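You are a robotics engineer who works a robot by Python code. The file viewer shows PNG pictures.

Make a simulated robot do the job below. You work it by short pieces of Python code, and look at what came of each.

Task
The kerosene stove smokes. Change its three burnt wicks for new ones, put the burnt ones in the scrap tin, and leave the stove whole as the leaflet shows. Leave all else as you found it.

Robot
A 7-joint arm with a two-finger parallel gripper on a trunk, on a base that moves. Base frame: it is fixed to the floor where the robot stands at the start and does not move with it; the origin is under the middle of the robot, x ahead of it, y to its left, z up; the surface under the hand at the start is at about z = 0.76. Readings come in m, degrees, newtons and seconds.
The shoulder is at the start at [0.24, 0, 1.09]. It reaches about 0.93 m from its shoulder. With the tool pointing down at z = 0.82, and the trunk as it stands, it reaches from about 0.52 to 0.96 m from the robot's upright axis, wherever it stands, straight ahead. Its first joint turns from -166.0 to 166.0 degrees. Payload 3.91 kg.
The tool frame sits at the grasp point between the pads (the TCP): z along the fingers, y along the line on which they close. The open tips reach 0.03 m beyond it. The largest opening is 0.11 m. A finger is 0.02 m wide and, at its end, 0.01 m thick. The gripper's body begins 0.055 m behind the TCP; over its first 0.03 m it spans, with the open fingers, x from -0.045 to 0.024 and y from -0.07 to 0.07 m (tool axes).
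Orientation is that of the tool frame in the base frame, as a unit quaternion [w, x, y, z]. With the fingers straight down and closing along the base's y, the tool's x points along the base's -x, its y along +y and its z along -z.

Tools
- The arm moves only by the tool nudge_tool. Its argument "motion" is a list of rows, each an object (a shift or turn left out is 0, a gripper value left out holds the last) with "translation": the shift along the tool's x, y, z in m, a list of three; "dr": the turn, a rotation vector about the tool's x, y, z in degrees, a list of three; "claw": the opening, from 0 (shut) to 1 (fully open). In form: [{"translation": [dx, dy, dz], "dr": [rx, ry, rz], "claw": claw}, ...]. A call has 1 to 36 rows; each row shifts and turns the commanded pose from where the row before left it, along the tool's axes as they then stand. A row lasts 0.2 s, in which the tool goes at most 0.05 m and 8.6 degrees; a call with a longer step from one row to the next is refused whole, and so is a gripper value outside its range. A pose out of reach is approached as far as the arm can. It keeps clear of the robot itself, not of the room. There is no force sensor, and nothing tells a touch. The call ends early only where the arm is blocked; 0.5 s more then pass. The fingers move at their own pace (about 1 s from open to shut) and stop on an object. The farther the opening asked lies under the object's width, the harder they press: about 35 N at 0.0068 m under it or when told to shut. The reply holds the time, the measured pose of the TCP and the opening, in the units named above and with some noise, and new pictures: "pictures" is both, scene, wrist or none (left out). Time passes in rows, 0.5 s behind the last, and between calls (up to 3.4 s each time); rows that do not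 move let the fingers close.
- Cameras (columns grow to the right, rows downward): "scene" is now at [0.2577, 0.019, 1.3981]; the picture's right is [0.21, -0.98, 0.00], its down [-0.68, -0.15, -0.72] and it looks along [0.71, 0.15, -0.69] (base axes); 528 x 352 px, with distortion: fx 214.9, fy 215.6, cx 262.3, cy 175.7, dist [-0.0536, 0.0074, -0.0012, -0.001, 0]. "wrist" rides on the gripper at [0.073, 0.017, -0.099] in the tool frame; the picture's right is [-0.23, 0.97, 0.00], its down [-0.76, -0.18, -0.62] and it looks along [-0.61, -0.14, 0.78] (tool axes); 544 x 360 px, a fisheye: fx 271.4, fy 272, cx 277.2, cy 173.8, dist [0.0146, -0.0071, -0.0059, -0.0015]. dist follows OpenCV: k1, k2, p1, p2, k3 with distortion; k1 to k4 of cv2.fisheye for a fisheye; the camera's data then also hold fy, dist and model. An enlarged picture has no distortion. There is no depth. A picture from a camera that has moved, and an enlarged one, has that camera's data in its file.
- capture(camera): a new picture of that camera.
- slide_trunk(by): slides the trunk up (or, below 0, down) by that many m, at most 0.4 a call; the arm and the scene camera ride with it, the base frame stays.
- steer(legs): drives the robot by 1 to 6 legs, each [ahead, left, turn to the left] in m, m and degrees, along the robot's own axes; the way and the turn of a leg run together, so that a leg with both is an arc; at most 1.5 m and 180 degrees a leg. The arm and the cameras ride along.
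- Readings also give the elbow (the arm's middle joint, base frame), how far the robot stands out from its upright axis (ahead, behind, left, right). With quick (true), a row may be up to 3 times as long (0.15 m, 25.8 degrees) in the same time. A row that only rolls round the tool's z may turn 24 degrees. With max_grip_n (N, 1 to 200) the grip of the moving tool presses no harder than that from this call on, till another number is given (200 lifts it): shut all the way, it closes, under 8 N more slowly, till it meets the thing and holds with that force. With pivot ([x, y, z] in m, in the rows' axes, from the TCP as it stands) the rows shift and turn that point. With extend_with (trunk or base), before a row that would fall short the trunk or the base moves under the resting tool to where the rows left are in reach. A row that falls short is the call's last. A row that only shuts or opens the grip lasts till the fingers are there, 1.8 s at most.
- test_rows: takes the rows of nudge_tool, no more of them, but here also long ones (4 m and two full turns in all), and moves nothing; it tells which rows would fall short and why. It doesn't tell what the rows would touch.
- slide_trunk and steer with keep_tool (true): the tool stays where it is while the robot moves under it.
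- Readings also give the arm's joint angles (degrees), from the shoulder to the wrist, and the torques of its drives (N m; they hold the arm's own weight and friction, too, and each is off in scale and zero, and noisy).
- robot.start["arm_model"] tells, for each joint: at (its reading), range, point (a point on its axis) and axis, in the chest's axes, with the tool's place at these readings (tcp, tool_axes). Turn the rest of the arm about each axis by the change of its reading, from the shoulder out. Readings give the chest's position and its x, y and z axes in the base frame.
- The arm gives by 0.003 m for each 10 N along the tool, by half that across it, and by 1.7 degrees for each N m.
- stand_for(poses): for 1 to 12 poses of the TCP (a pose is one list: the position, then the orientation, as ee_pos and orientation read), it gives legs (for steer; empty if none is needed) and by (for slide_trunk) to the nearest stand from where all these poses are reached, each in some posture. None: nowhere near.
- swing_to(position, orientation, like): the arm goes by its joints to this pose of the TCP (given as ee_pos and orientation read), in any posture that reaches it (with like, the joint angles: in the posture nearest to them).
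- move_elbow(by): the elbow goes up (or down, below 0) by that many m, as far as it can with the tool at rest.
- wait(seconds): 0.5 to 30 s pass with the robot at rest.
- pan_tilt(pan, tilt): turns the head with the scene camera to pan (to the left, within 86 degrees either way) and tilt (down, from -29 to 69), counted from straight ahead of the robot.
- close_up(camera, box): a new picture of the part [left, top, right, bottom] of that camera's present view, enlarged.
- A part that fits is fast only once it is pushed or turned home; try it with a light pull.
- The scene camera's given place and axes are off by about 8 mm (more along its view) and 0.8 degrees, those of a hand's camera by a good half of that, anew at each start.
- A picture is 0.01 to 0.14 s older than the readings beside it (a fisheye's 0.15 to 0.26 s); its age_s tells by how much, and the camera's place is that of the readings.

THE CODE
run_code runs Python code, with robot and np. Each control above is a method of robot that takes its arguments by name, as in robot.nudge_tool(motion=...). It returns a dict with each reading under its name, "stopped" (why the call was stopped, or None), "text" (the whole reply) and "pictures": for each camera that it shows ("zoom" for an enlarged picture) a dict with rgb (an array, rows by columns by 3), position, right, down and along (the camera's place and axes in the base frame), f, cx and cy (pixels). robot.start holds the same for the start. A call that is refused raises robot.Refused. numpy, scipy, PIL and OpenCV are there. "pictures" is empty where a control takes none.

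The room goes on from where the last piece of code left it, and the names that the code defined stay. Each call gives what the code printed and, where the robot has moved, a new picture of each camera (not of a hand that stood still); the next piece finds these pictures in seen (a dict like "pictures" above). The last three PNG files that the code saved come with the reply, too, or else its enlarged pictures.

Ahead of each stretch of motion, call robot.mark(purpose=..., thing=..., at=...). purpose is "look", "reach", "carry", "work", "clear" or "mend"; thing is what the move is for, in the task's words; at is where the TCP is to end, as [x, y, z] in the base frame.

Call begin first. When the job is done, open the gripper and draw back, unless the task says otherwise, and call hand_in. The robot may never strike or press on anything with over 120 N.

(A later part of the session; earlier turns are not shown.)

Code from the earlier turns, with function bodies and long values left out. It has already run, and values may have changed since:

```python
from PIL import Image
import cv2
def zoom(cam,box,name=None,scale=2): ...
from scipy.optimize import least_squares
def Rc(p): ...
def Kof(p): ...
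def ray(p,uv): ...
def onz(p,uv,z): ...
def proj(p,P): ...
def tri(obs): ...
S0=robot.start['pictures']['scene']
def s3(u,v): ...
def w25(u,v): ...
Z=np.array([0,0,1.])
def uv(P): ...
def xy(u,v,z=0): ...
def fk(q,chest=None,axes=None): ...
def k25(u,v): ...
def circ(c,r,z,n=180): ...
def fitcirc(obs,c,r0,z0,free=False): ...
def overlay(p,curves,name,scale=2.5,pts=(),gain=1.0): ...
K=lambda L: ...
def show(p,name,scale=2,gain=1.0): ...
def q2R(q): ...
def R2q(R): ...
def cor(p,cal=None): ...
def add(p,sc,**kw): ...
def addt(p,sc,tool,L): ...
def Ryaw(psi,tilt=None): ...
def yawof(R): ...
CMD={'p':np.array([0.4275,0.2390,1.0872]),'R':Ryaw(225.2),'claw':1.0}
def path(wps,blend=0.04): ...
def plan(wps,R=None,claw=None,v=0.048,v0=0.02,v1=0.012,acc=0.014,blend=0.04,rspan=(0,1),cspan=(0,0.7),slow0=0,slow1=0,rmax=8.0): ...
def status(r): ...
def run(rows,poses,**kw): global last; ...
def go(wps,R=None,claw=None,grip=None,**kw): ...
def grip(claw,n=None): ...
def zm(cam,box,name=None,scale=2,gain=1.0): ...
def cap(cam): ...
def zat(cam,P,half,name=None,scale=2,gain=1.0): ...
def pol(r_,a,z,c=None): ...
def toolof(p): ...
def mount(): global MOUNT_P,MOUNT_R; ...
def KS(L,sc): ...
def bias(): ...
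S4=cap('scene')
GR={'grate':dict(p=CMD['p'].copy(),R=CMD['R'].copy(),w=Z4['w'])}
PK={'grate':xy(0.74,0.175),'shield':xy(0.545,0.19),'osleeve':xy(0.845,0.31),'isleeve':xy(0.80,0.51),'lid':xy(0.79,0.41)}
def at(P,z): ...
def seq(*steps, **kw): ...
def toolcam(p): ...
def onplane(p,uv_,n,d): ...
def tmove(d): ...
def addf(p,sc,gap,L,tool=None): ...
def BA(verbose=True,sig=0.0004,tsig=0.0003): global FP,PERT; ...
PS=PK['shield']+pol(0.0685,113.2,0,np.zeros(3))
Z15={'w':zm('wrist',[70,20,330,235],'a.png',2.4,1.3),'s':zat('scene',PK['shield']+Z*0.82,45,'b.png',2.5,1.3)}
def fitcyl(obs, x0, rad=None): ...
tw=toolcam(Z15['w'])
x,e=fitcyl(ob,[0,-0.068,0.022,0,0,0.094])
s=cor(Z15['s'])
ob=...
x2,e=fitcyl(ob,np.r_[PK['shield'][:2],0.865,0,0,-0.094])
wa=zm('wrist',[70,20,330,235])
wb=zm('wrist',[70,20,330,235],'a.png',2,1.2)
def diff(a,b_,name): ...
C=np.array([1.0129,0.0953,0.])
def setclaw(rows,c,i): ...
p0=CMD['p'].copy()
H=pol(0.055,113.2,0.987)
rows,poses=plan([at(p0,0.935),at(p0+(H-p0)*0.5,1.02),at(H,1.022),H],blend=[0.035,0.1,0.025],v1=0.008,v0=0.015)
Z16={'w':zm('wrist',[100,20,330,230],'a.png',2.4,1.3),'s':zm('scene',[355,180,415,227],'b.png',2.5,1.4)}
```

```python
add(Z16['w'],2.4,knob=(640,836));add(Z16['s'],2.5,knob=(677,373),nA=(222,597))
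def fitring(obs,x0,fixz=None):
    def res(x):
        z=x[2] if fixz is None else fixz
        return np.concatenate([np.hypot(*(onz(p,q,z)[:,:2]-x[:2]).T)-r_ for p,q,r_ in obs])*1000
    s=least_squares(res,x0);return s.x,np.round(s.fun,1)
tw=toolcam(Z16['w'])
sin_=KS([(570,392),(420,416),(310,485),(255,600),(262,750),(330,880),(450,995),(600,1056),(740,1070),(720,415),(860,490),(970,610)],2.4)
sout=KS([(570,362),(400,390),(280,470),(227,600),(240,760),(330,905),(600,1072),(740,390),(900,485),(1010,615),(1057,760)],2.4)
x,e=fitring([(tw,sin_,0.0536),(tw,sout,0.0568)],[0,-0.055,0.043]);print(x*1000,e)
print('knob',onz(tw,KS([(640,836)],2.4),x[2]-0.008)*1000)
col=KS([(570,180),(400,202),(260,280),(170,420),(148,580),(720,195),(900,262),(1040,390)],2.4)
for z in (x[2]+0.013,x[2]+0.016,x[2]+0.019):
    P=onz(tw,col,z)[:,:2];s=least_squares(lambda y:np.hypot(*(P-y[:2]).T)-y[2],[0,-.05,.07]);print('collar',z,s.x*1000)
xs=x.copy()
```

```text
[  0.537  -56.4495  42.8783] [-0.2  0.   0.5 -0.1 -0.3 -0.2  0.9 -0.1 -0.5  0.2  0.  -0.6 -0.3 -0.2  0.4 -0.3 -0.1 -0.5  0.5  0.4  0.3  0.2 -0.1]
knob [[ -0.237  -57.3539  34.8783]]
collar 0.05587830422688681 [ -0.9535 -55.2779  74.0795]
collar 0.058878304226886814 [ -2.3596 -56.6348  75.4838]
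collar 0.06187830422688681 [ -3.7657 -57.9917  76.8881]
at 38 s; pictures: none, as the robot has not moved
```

```python
r=go([tmove([0.0003,-0.0016,0.006]),tmove([0.0003,-0.0016,0.0234])],v=0.008,v0=0.006,v1=0.005,blend=0.003);b=bias()
wa=zm('wrist',[100,20,330,230])
assert abs(b[2])<0.004
r=grip(0.0);b=bias()
GR['osleeve']=dict(p=CMD['p'].copy(),R=CMD['R'].copy(),w=zm('wrist',[100,20,330,230]),w0=wa,s=zm('scene',[355,180,415,227]))
diff(wa,GR['osleeve']['w'],'c.png')
PO=PK['osleeve']+pol(0.055,113.2,0,np.zeros(3))
robot.mark(purpose='carry',thing='outer sleeve of the stove',at=[float(x) for x in at(PO,0.866)])
r=go([CMD['p']+Z*0.03],v=0.012,v0=0.005,v1=0.01);b=bias()
Z17={'w':zm('wrist',[100,20,330,230],'a.png',2,1.3),'s':zm('scene',[345,165,435,240],'b.png',2.5,1.4)}
```

```text
t 39.5 pos [0.9913 0.1447 0.9627] err mm [-0.3  0.4 -0.9] rot err [ 0.14 -0.09 -0.02] yaw 203.2 gap 0.0093 stopped None
  q [67.2, 94.4, -93.3, 87.4, 94.5, -86.8, 42.0] tq [-0.12, 16.62, 8.39, -0.2, -0.07, -0.13, -0.03] elbow uv [0.3795 0.732 ] 1.1833 chest z 1.1592
cam-tool [0.9903 0.1454 0.9637] bias mm [-1.3  1.1  0.1] rot [ 0.05 -0.17  0.12]
t 40.0 pos [0.9912 0.1447 0.9627] err mm [-0.4  0.4 -0.9] rot err [0.   0.   0.23] yaw 203.4 gap 0.0025 stopped None
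  q [67.2, 94.4, -93.3, 87.5, 94.5, -86.8, 41.9] tq [-0.4, 16.87, 8.29, -0.49, 0.03, -0.26, -0.04] elbow uv [0.3795 0.732 ] 1.1833 chest z 1.1592
cam-tool [0.9901 0.1453 0.9637] bias mm [-1.4  1.1  0.1] rot [ 0.06 -0.17  0.16]
t 41.0 pos [0.9926 0.1448 0.9941] err mm [1.  0.5 0.5] rot err [ 0.02 -0.11  0.12] yaw 203.3 gap 0.0024 stopped None
  q [67.3, 96.6, -91.4, 87.0, 96.7, -88.8, 41.6] tq [-0.53, 16.49, 8.58, -0.94, -0.08, -0.17, -0.08] elbow uv [0.3788 0.7315] 1.202 chest z 1.1607
cam-tool [0.9915 0.146  0.9947] bias mm [-0.1  1.7  1.1] rot [0.15 0.04 0.1 ]
at 41 s; pictures: scene, wrist, c.png, a.png, b.png
```

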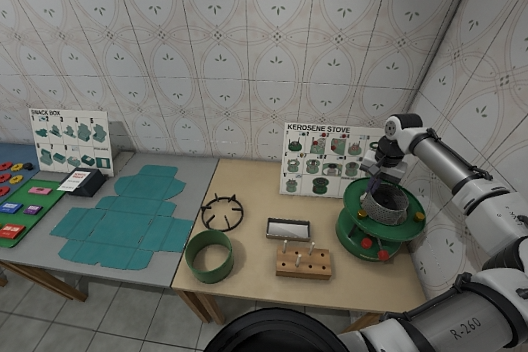

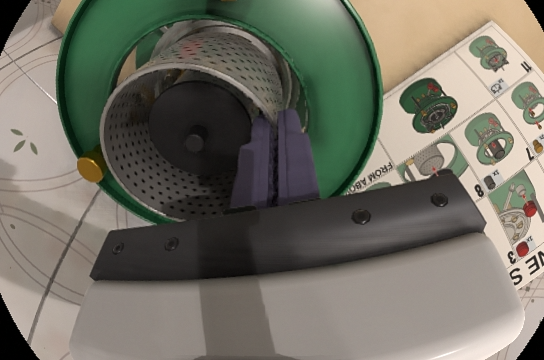

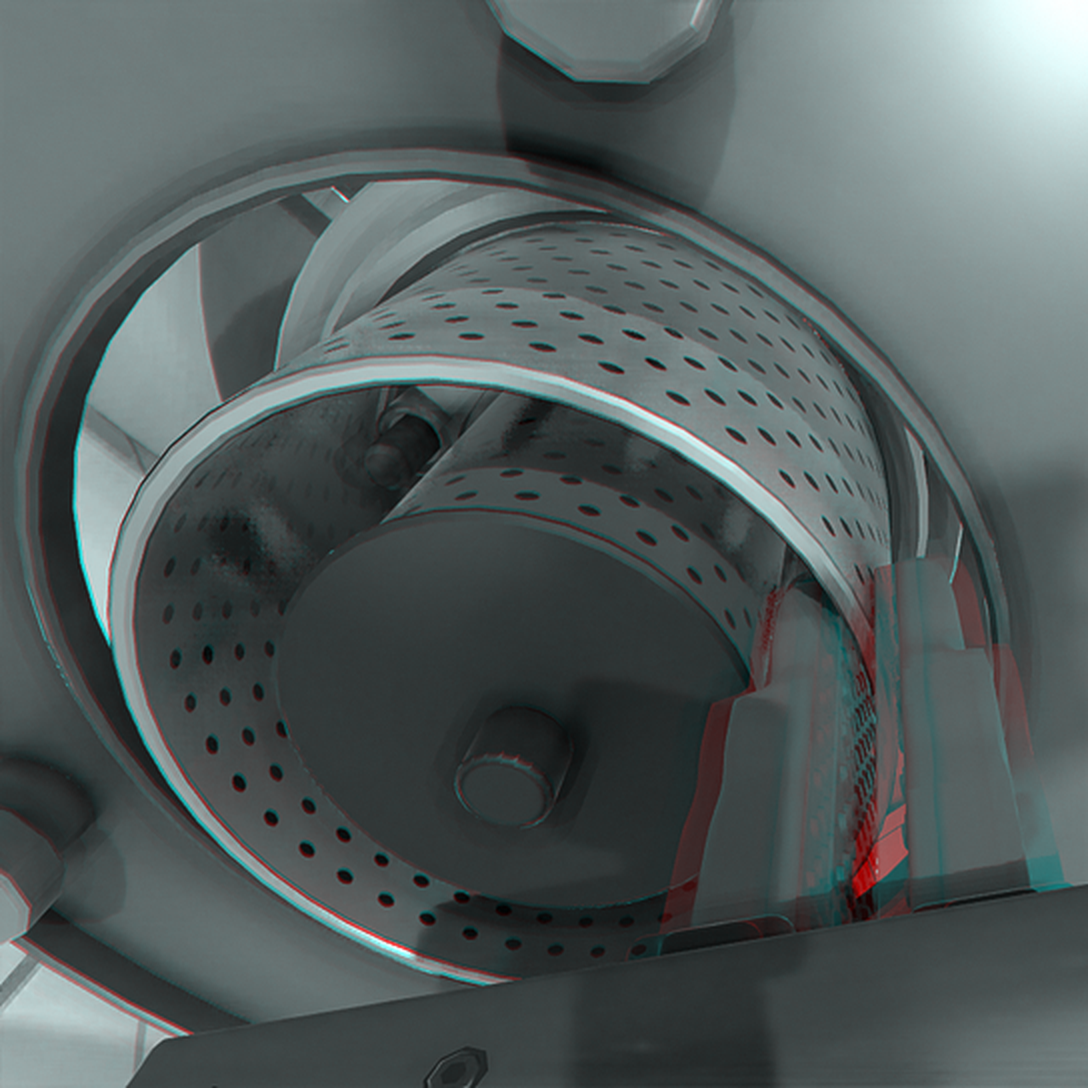

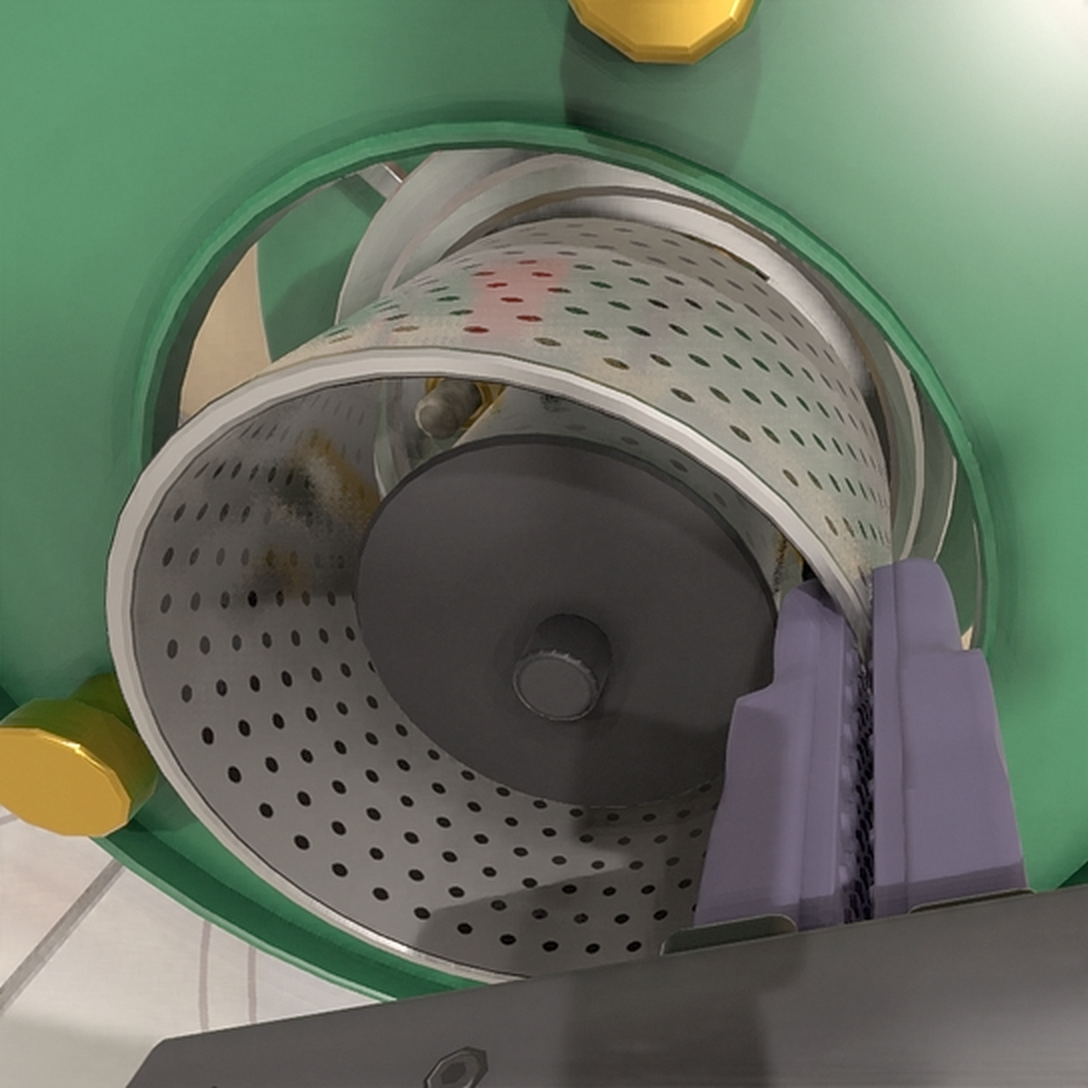

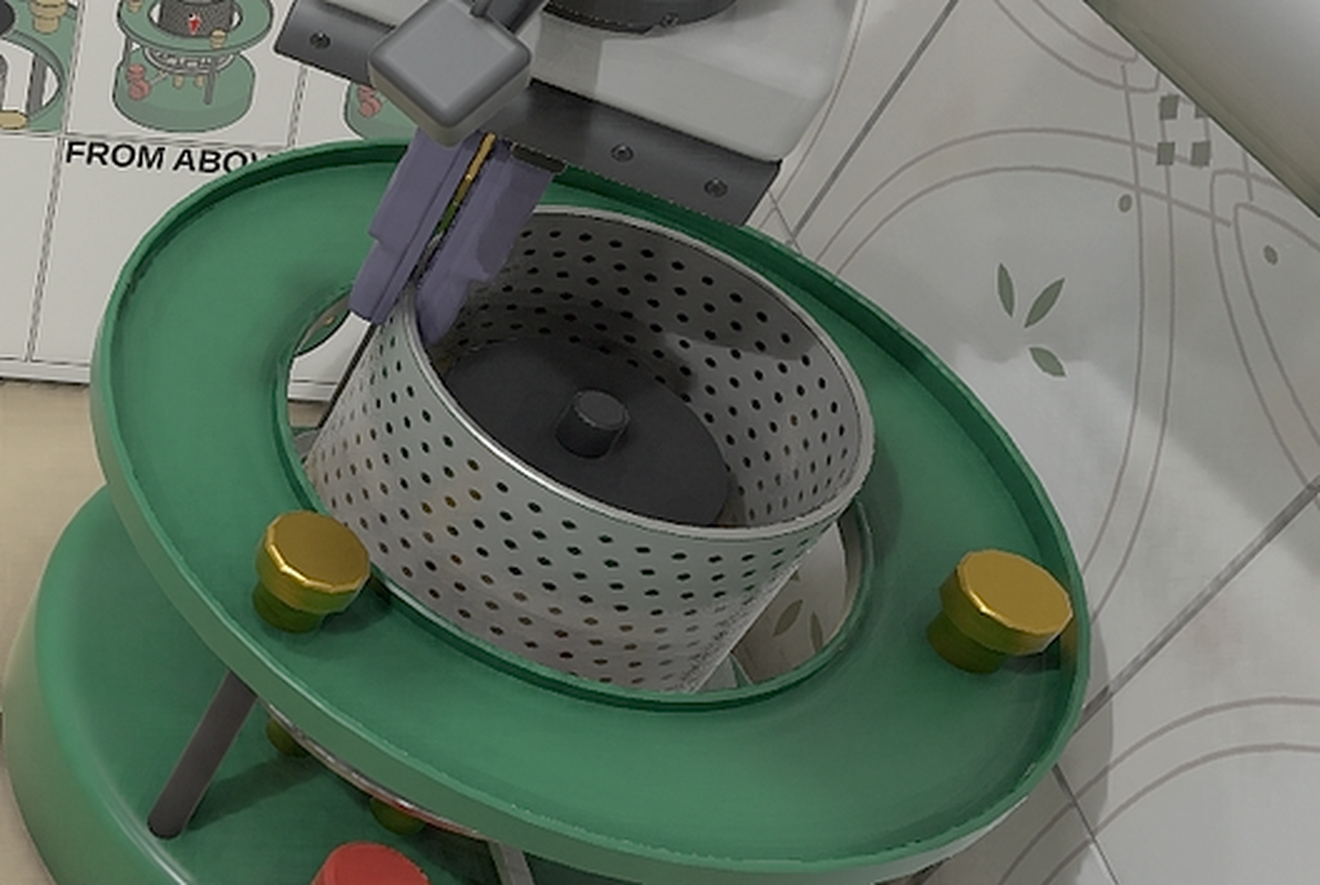

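```python
s=cor(S4);LB=onz(s,[s3(838,583)],0.757)[0];print('leaf bottom left',uv(LB))
X,e=tri([(s,s3(856,371)),(cor(S0),s3(499,305))]);print('leaf top left',uv(X),X[2],e)
X,e=tri([(s,s3(1171,392)),(cor(S0),s3(752,232))]);print('leaf top right',uv(X),X[2],e)
p0=CMD['p'].copy();offs=pol(0.055,113.2,0,np.zeros(3))
wps=[at(p0,1.095),xy(0.76,0.48,1.07)+offs,at(PO,0.98),at(PO,0.879)]
rows,poses=plan(wps,blend=[0.03,0.08,0.05],v0=0.015,slow0=0.03,v1=0.01)
print(len(rows),robot.test_rows(motion=rows)['text'])
assert uv(LB)[1]>0.385
r=run(rows,poses);b=bias()
Z18={'w':zm('wrist',[100,20,330,230],'a.png',2.4,1.3),'s':zat('scene',PK['osleeve']+Z*0.82,40,'b.png',2.5,1.3)}
Z18['st']=zm('scene',[345,178,425,238],'c.png',2.5,1.4)
```

```text
leaf bottom left [0.8758 0.3941]
leaf top left [1.0145 0.3948] 1.026406391728762 [0.0020217556995497056, 0.0020217556995499623]
leaf top right [1.029  0.8125] 1.0178120076793875 [0.002066671412641885, 0.0020666714126414618]
17 every row is in reach
t 44.9 pos [0.7509 0.5136 0.8785] err mm [-0.1  1.4 -0.5] rot err [ 0.02 -0.11  0.12] yaw 203.3 gap 0.0024 stopped None
  q [13.2, 88.8, -100.8, 63.7, 93.7, -79.7, 72.2] tq [-0.76, 19.21, 7.54, -0.44, -0.07, -0.34, -0.1] elbow uv [0.5933 0.4846] 1.1441 chest z 1.159
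cam-tool [0.7497 0.5131 0.8794] bias mm [-1.3  0.9  0.4] rot [ 0.17 -0.06 -0.04]
at 45 s; pictures: scene, wrist, a.png, b.png, c.png
```

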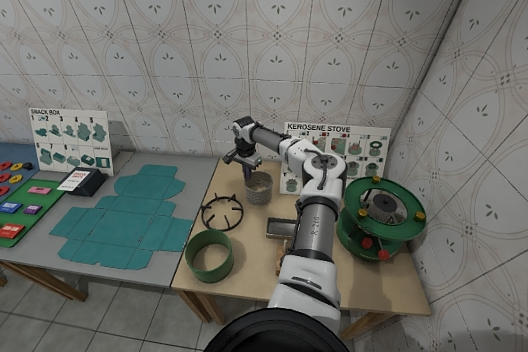

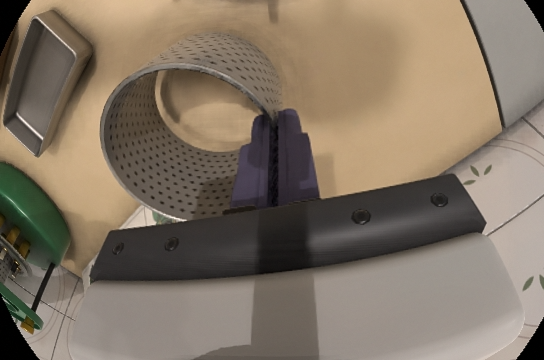

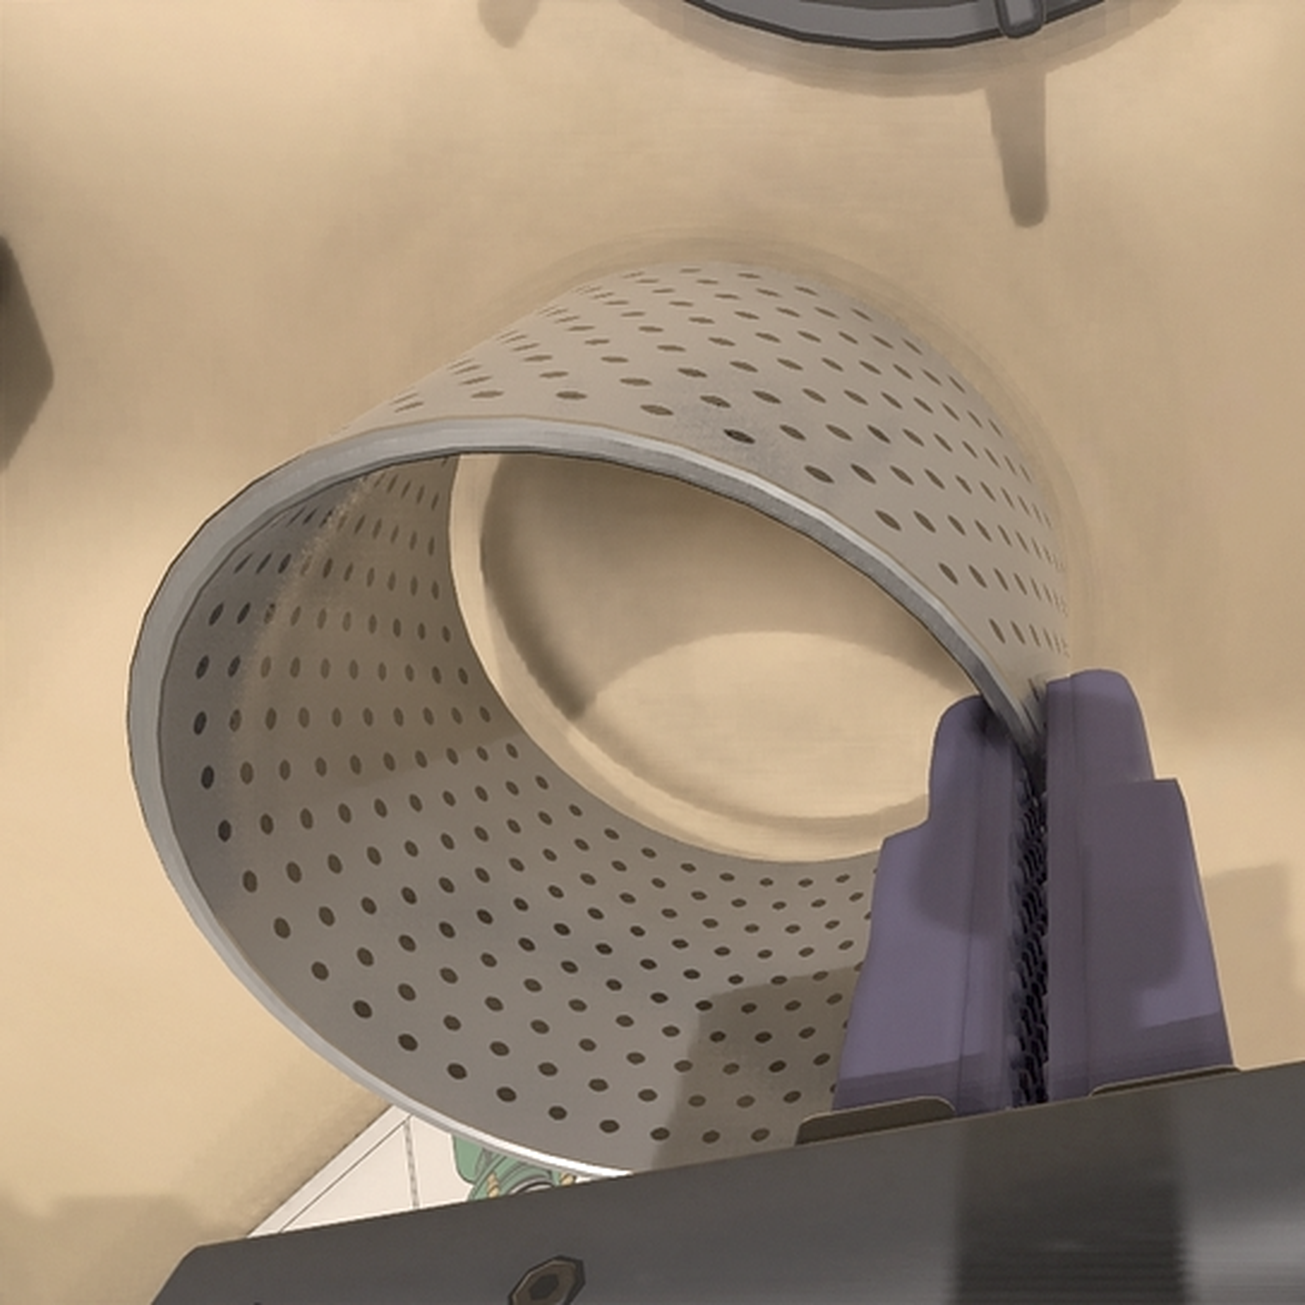

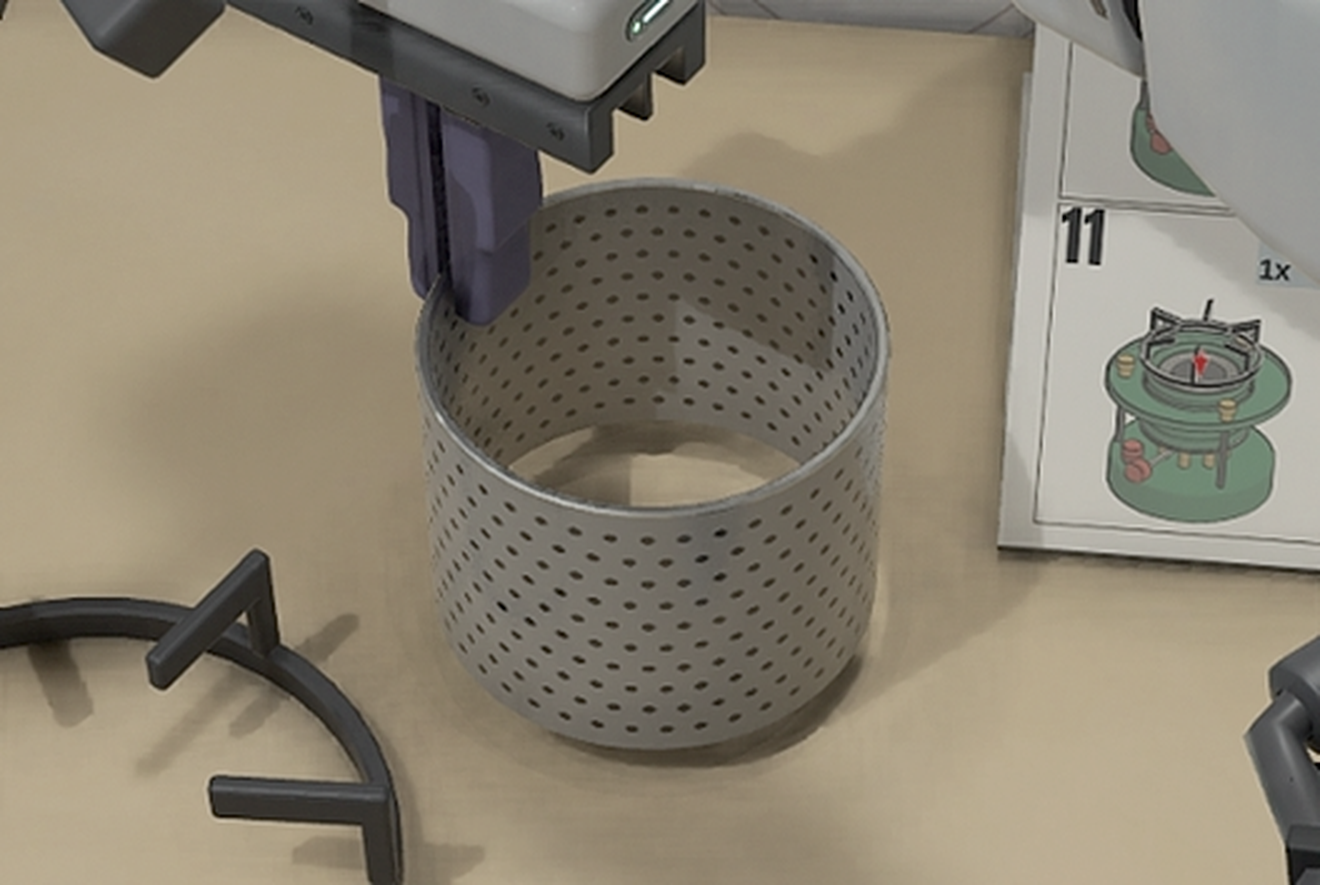

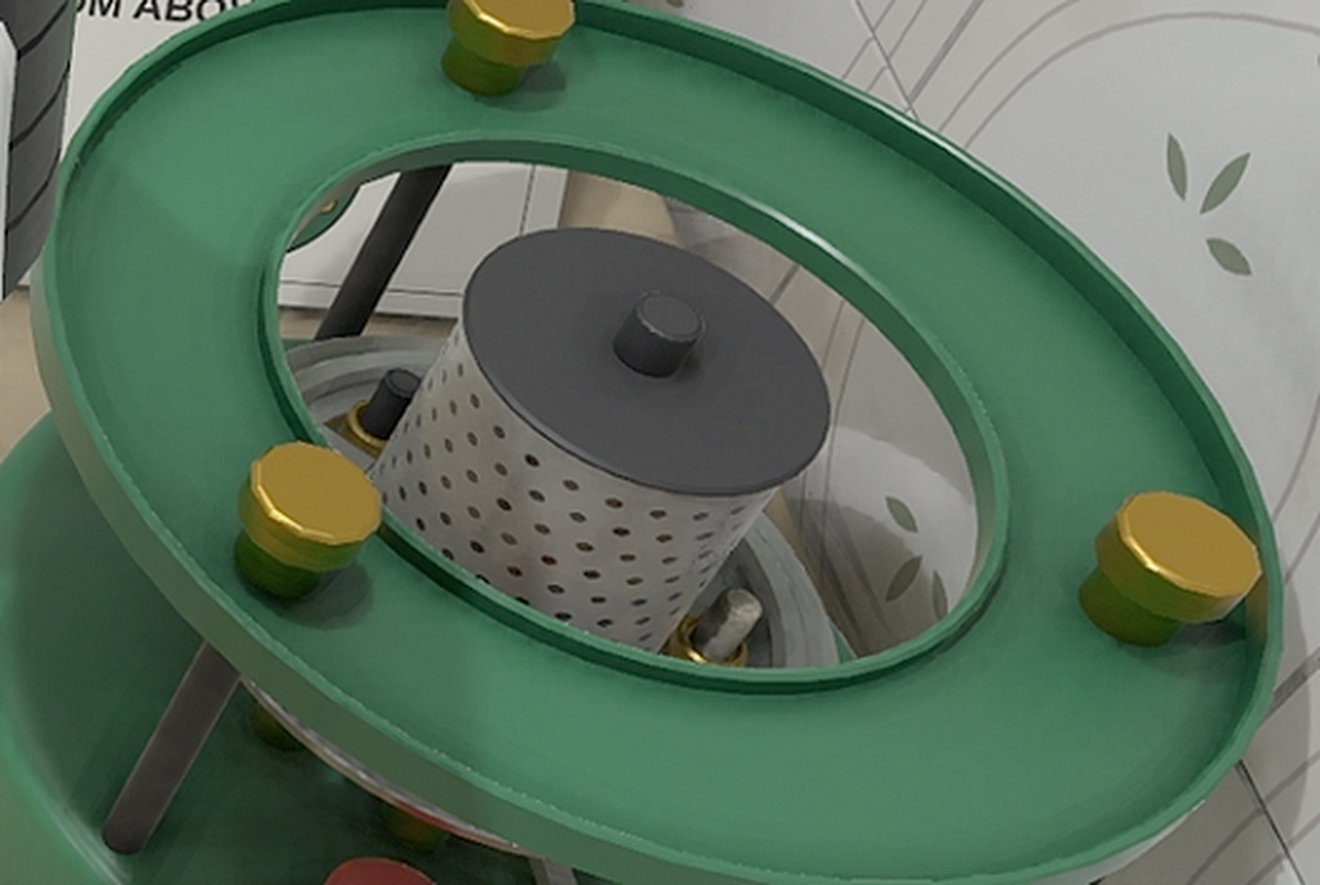

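```python
tw=toolcam(Z18['w'])
ob=[(tw,KS([(480,452),(340,478),(230,555),(165,680),(170,820),(240,950),(380,1080),(640,470),(800,535),(930,632)],2.4),0.0536,0),
    (tw,KS([(456,465),(450,560),(490,680),(570,775),(680,838),(790,861),(875,855)],2.4),0.054,1),
    (tw,KS([(700,261),(800,278),(900,327),(620,275)],2.4),0.056,1)]
x,e=fitcyl(ob,[0,-0.055,0.02,0,0,0.088]);print(x*1000,e)
zb=x[2]+x[5];print('bottom in tool',zb,'place z',0.756+zb)
GR['osleeve']['cyl']=x
zp=float(np.clip(0.756+zb-0.0003,0.860,0.870))
r=go([at(PO,zp)],v=0.006,v0=0.006,v1=0.004);b=bias()
GR['osleeve']['park']=CMD['p'].copy()
wa=zm('wrist',[100,20,330,230])
Z19={'wside':zm('wrist',[0,200,90,340],'a.png',2,1.4)}
robot.mark(purpose='clear',thing='outer sleeve of the stove',at=[float(x) for x in at(PO,0.92)])
r=grip(0.012/0.11)
wb=zm('wrist',[100,20,330,230]);GR['osleeve']['wpark']=wb
diff(wa,wb,'b.png')
```

```text
[  0.1299 -54.404   18.9665   8.4939  13.7244  85.6987] [ 0.1  0.3 -0.1 -0.3  0.  -0.2  0.2 -0.  -0.1 -0.  -0.2  0.   0.3  0.2 -0.4 -0.3  0.5  0.3 -0.  -0.3 -0.   0.   0.1]
bottom in tool 0.10466521720333428 place z 0.8606652172033343
t 45.8 pos [0.75   0.5147 0.8623] err mm [-1.   2.5  1.9] rot err [ 0.02 -0.11  0.  ] yaw 203.2 gap 0.0024 stopped None
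  q [12.6, 87.2, -101.1, 62.5, 92.6, -78.8, 71.8] tq [0.54, 16.56, 5.83, -0.7, -0.15, -0.16, -0.1] elbow uv [0.5936 0.4823] 1.1346 chest z 1.1601
cam-tool [0.7495 0.5139 0.8629] bias mm [-1.6  1.8  2.5] rot [0.07 0.   0.14]
t 46.6 pos [0.7511 0.5123 0.8605] err mm [0.1 0.1 0.1] rot err [ 0.14 -0.09  0.  ] yaw 203.2 gap 0.0123 stopped None
  q [12.8, 87.0, -101.2, 62.5, 92.5, -78.6, 71.7] tq [-0.16, 19.49, 7.03, -0.15, -0.04, -0.11, -0.01] elbow uv [0.5919 0.4818] 1.1327 chest z 1.16
at 47 s; pictures: scene, wrist, a.png, b.png
```

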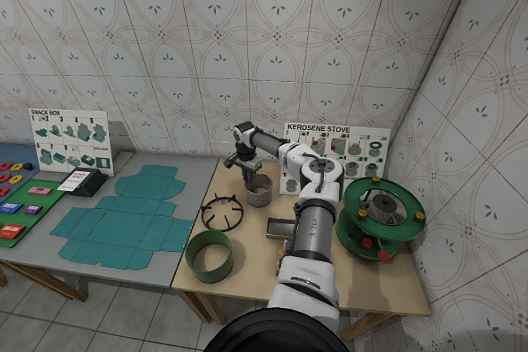

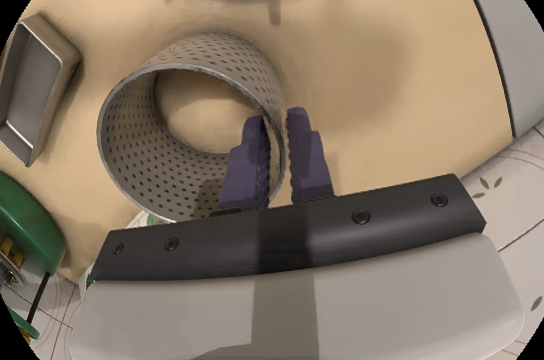

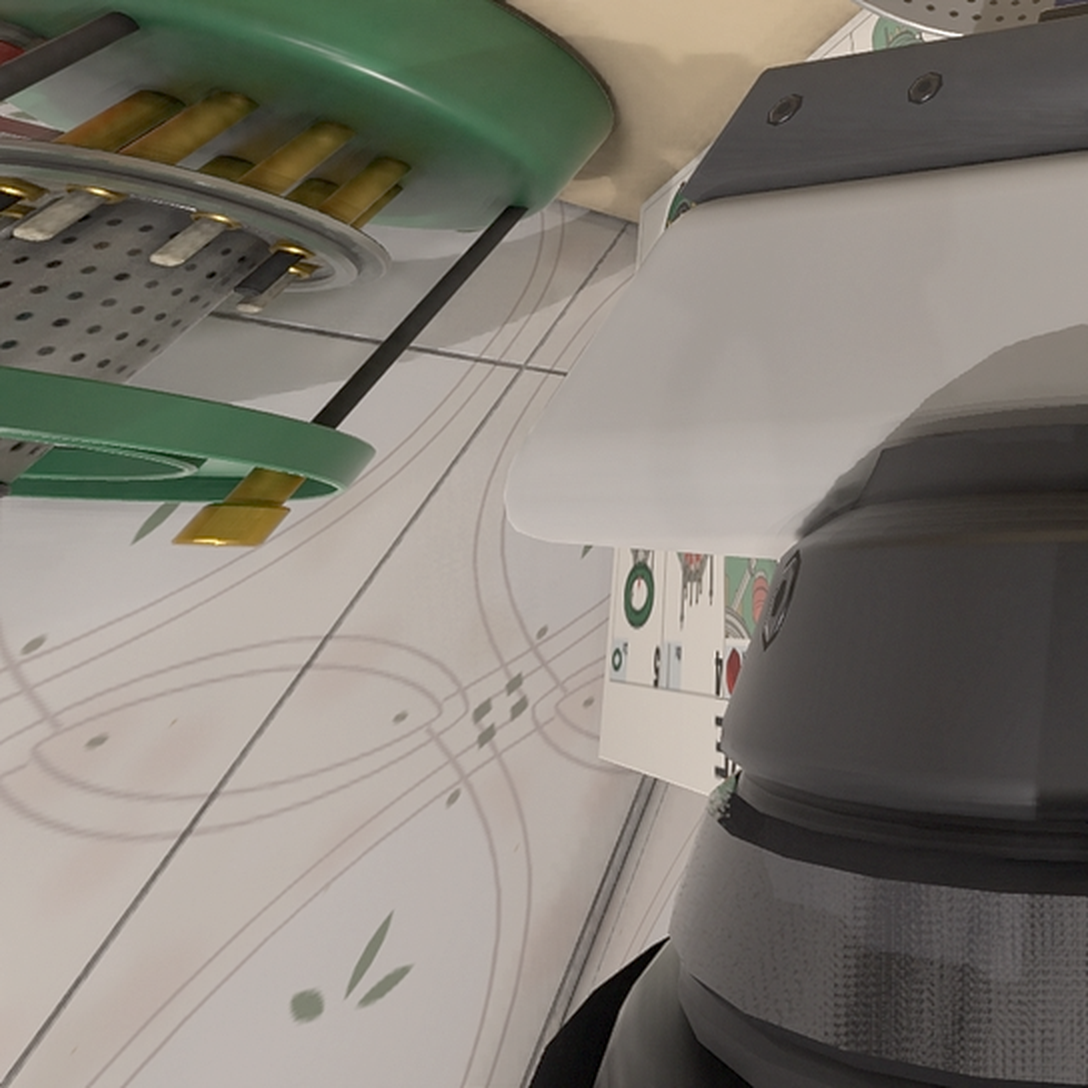

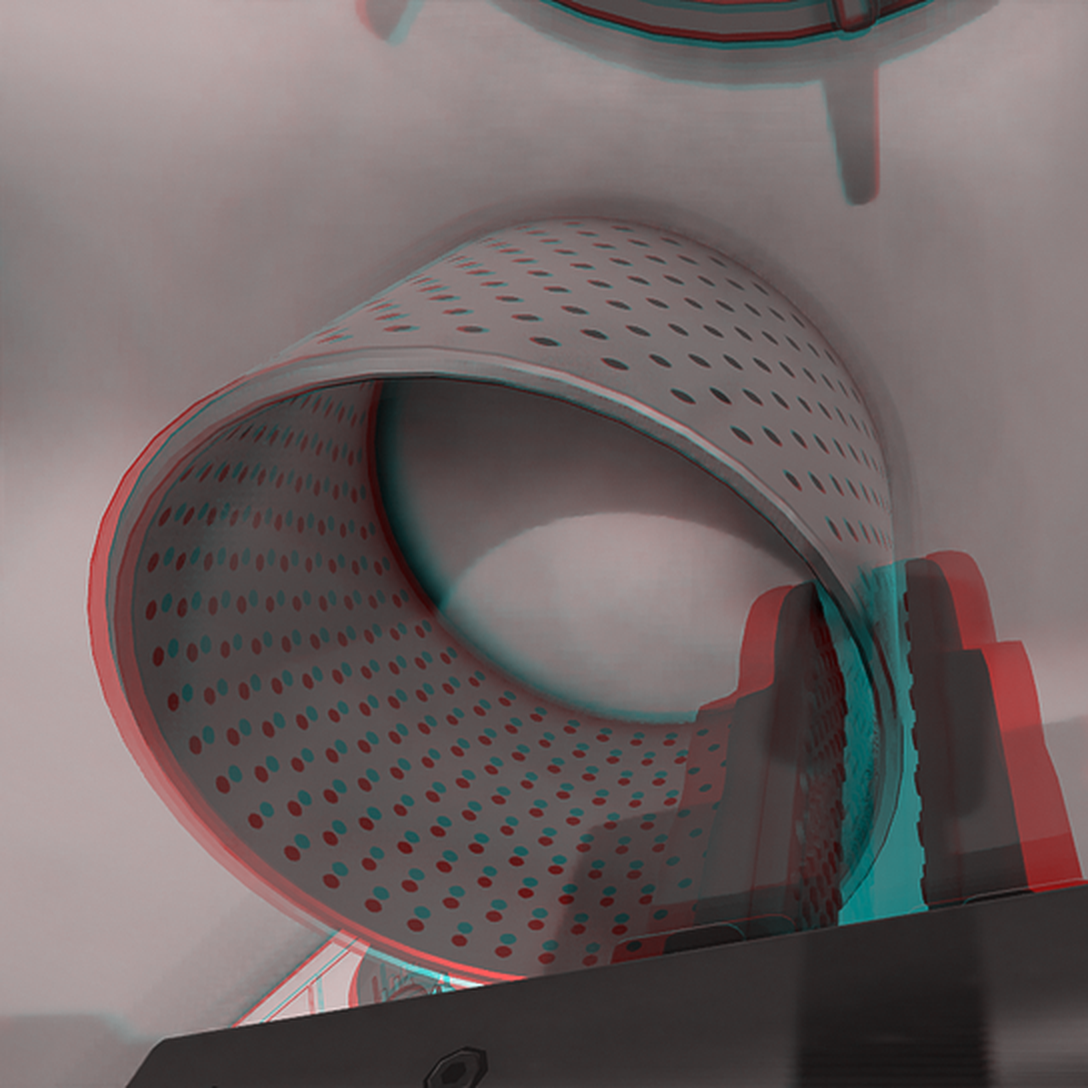

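```python
PK['lid']=xy(0.795,0.425);PK['isleeve']=xy(0.805,0.525)
p0=CMD['p'].copy()
H=at(C+[0.0004,-0.0008,0],0.995)
robot.mark(purpose='reach',thing='lid of the inner sleeve',at=[float(x) for x in at(H,0.976)])
rows,poses=plan([at(p0,0.925),xy(0.76,0.48,1.02),at(H,1.028),H],blend=[0.035,0.1,0.025],v1=0.008,v0=0.015)
r=run(setclaw(rows,0.026/0.11,4),poses);b=bias()
Z20={'w':zm('wrist',[170,10,380,210],'a.png',2.4,1.3),'s':zm('scene',[355,180,415,227],'b.png',2.5,1.4)}
```

```text
t 50.0 pos [1.0135 0.0953 0.9941] err mm [ 0.2  0.8 -0.9] rot err [-0.14  0.09  0.23] yaw 203.4 gap 0.0264 stopped None
  q [71.9, 97.8, -92.6, 85.7, 97.9, -88.1, 35.3] tq [-0.65, 16.3, 8.25, -1.33, -0.13, -0.07, -0.05] elbow uv [0.3516 0.7403] 1.2059 chest z 1.1606
cam-tool [1.013  0.0952 0.9942] bias mm [-0.3  0.7 -0.8] rot [-0.09  0.01  0.2 ]
at 50 s; pictures: scene, wrist, a.png, b.png
```

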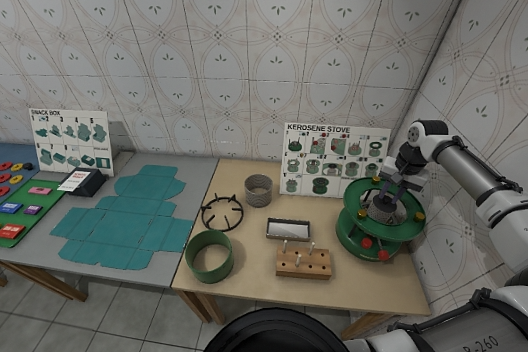

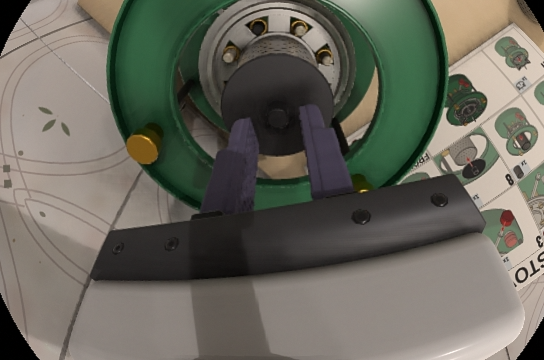

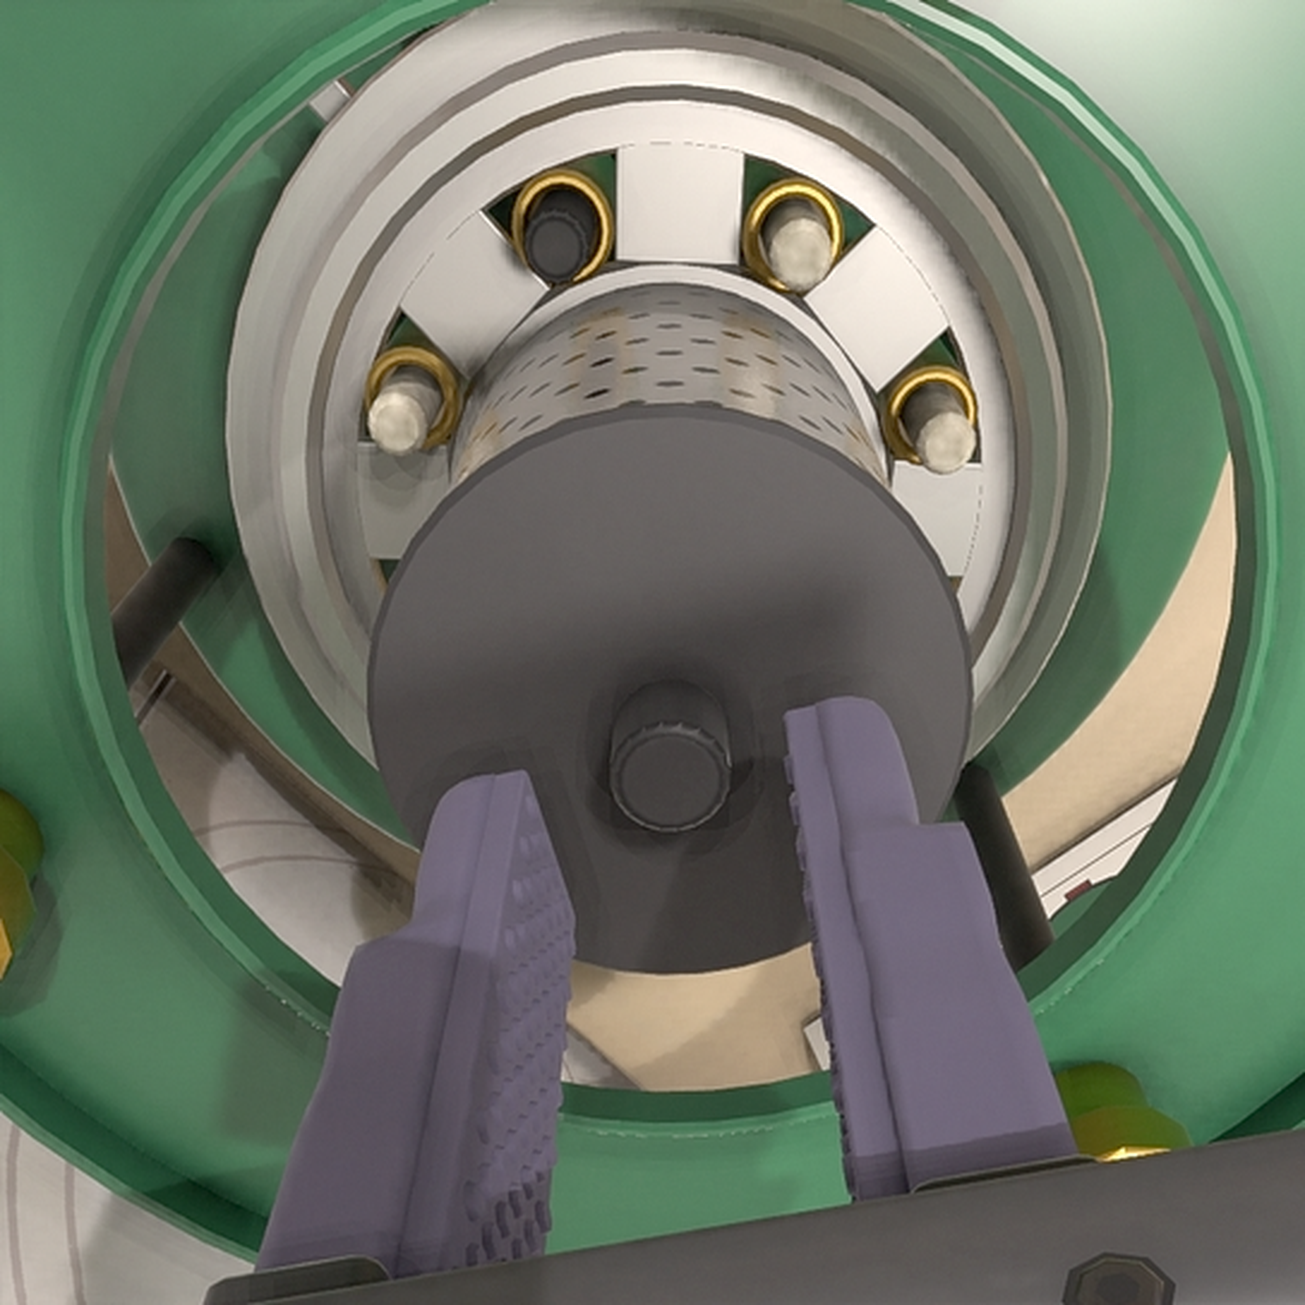

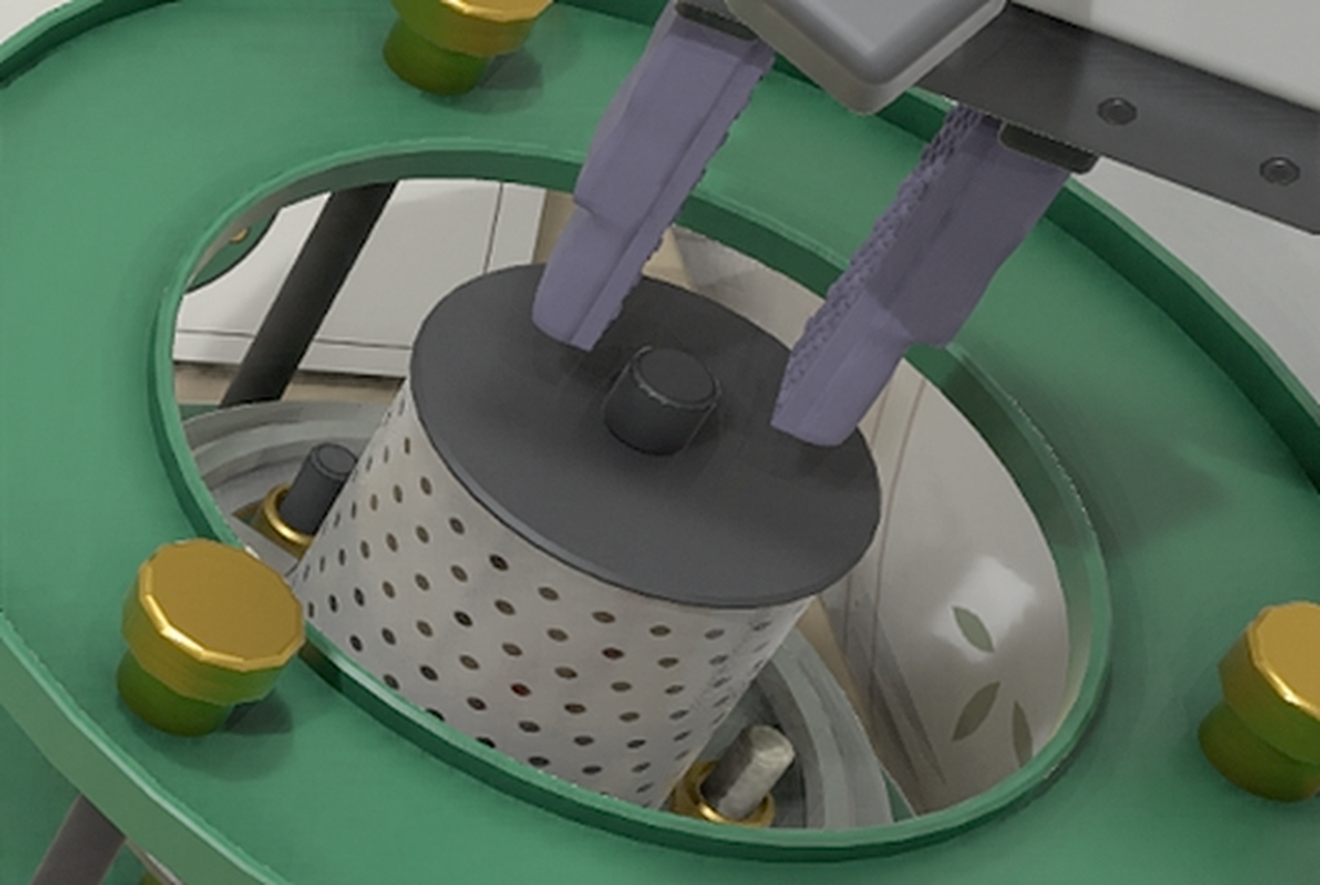

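```python
add(Z20['w'],2.4,knob=(670,777));add(Z20['s'],2.5,knob=(673,377),nA=(220,600))
addf(Z20['w'],2.4,.026,[((1,-1),(526,771)),((1,1),(783,712))]);addf(Z20['s'],2.5,.026,[((1,1),(588,350)),((1,-1),(770,424))],toolof(Z20['w']))
PT=BA(['knob','nA','nB','nC'])
tw=toolcam(Z20['w']);tp=toolof(Z20['w'])
X,e=tri([(cor(Z20['w']),KS([(670,777)],2.4)[0]),(cor(Z20['s']),k25(673,377))]);print('knob tri',tp[1].T@(X-tp[0])*1000,e)
for a_,b_ in [((526,771),(770,424)),((783,712),(588,350))]:
    X,e=tri([(cor(Z20['w']),KS([a_],2.4)[0]),(cor(Z20['s']),k25(*b_))]);print('tip tri',tp[1].T@(X-tp[0])*1000,e)
x,e=fitring([(tw,KS([(670,416),(500,470),(390,600),(375,750),(680,973),(790,953),(965,680),(900,515),(800,440)],2.4),0.0363)],[0,0,0.053]);print(x*1000,e)
k=onz(tw,KS([(670,777)],2.4),tp[0][2]-PT['knob'][2])[0];print(k*1000)
```

```text
scene [ 3.6485  3.5019 -2.9341] [-0.6045  0.1992  0.0755] sd [1.4 2.  1.9] [0.09 0.1  0.06]
wrist [-0.46    2.8273 -3.4295] [-0.2057  0.0021  0.2051] sd [0.3 1.5 1.9] [0.09 0.09 0.07]
finger [ 9.5866 33.4852  0.937 ] [0.0784 2.4098 0.0775] rms 0.449487359166069 pert rms 0.5327470657313241
knob [1.0128 0.0951 0.9533] [0.5 0.3 2.5] [0.3 0.5 0.4 0.6 0.4 0.1 0.2 0.4 0.3 0.2 0.2 0.5 0.4]
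nA [0.9131 0.107  0.9511] [0.4 0.3 2.5] [0.1 0.8 0.5 0.1 0.1 0.3 0.1 0.5]
nB [1.0725 0.1756 0.9498] [0.7 0.5 2.6] [0.5 0.6 0.3 0.3 0.4 0.4]
nC [1.0523 0.0032 0.9507] [0.6 0.5 2.5] [0.9 0.4 0.6 0.4 0.3 0.6]
knob tri [ 3.1342  0.4194 37.7209] [0.00010271181751878418, 0.00010271181751877369]
tip tri [  9.593  -13.9332  33.2926] [1.0800659436988949e-05, 1.0800659437344e-05]
tip tri [ 9.86   14.087  33.2223] [0.00017669673429455233, 0.00017669673429463855]
[-0.5298 -0.4878 56.7771] [-0.  -0.4 -0.1  0.2 -0.3  0.3 -0.3  0.1  0.3]
[ 1.5277 -0.0519 40.9447]
at 50 s; pictures: none, as the robot has not moved
```

```python
r=go([tmove([0.0015,0.0,0.005]),tmove([0.0015,0.0,0.0152])],v=0.006,v0=0.006,v1=0.005,blend=0.003);b=bias()
wa=zm('wrist',[170,10,380,210])
assert abs(b[2])<0.003
r=grip(0.0);b=bias()
GR['lid']=dict(p=CMD['p'].copy(),R=CMD['R'].copy(),w=zm('wrist',[170,10,380,210]),w0=wa,s=zm('scene',[355,180,415,227]))
diff(wa,GR['lid']['w'],'c.png')
PL=PK['lid']
robot.mark(purpose='carry',thing='lid of the inner sleeve',at=[float(x) for x in at(PL,0.80)])
r=go([CMD['p']+Z*0.022],v=0.01,v0=0.005,v1=0.01);b=bias()
Z21={'w':zm('wrist',[170,10,380,210],'a.png',2,1.3),'s':zm('scene',[355,180,415,227],'b.png',2.5,1.4)}
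```

```text
t 51.1 pos [1.0123 0.0952 0.9786] err mm [ 0.4  1.3 -1.2] rot err [-0.14  0.09  0.12] yaw 203.3 gap 0.0264 stopped None
  q [72.1, 96.5, -93.4, 86.4, 96.6, -87.2, 35.8] tq [0.0, 16.82, 8.18, -0.63, -0.08, -0.09, -0.04] elbow uv [0.3496 0.7423] 1.2039 chest z 1.1605
cam-tool [1.0111 0.0955 0.9801] bias mm [-0.9  1.6  0.3] rot [-0.18  0.06  0.22]
t 51.8 pos [1.0122 0.0951 0.9787] err mm [ 0.3  1.2 -1.1] rot err [-0.14  0.09  0.23] yaw 203.4 gap 0.0128 stopped None
  q [72.2, 96.5, -93.4, 86.4, 96.7, -87.2, 35.8] tq [-0.27, 16.48, 8.47, -0.63, -0.05, -0.12, -0.09] elbow uv [0.3496 0.7423] 1.2039 chest z 1.1605
cam-tool [1.011  0.0954 0.9803] bias mm [-1.   1.5  0.5] rot [-0.15  0.06  0.22]
t 52.8 pos [1.0123 0.094  1.0003] err mm [ 0.4  0.1 -1.5] rot err [-0.14  0.09  0.12] yaw 203.3 gap 0.0128 stopped None
  q [72.2, 98.3, -92.4, 85.9, 98.5, -88.4, 35.3] tq [-0.55, 16.36, 8.59, -1.18, 0.06, -0.26, -0.1] elbow uv [0.3472 0.7392] 1.2104 chest z 1.1606
cam-tool [1.0113 0.0946 1.0011] bias mm [-0.6  0.7 -0.7] rot [-0.22  0.1   0.1 ]
at 53 s; pictures: scene, wrist, c.png, a.png, b.png
```

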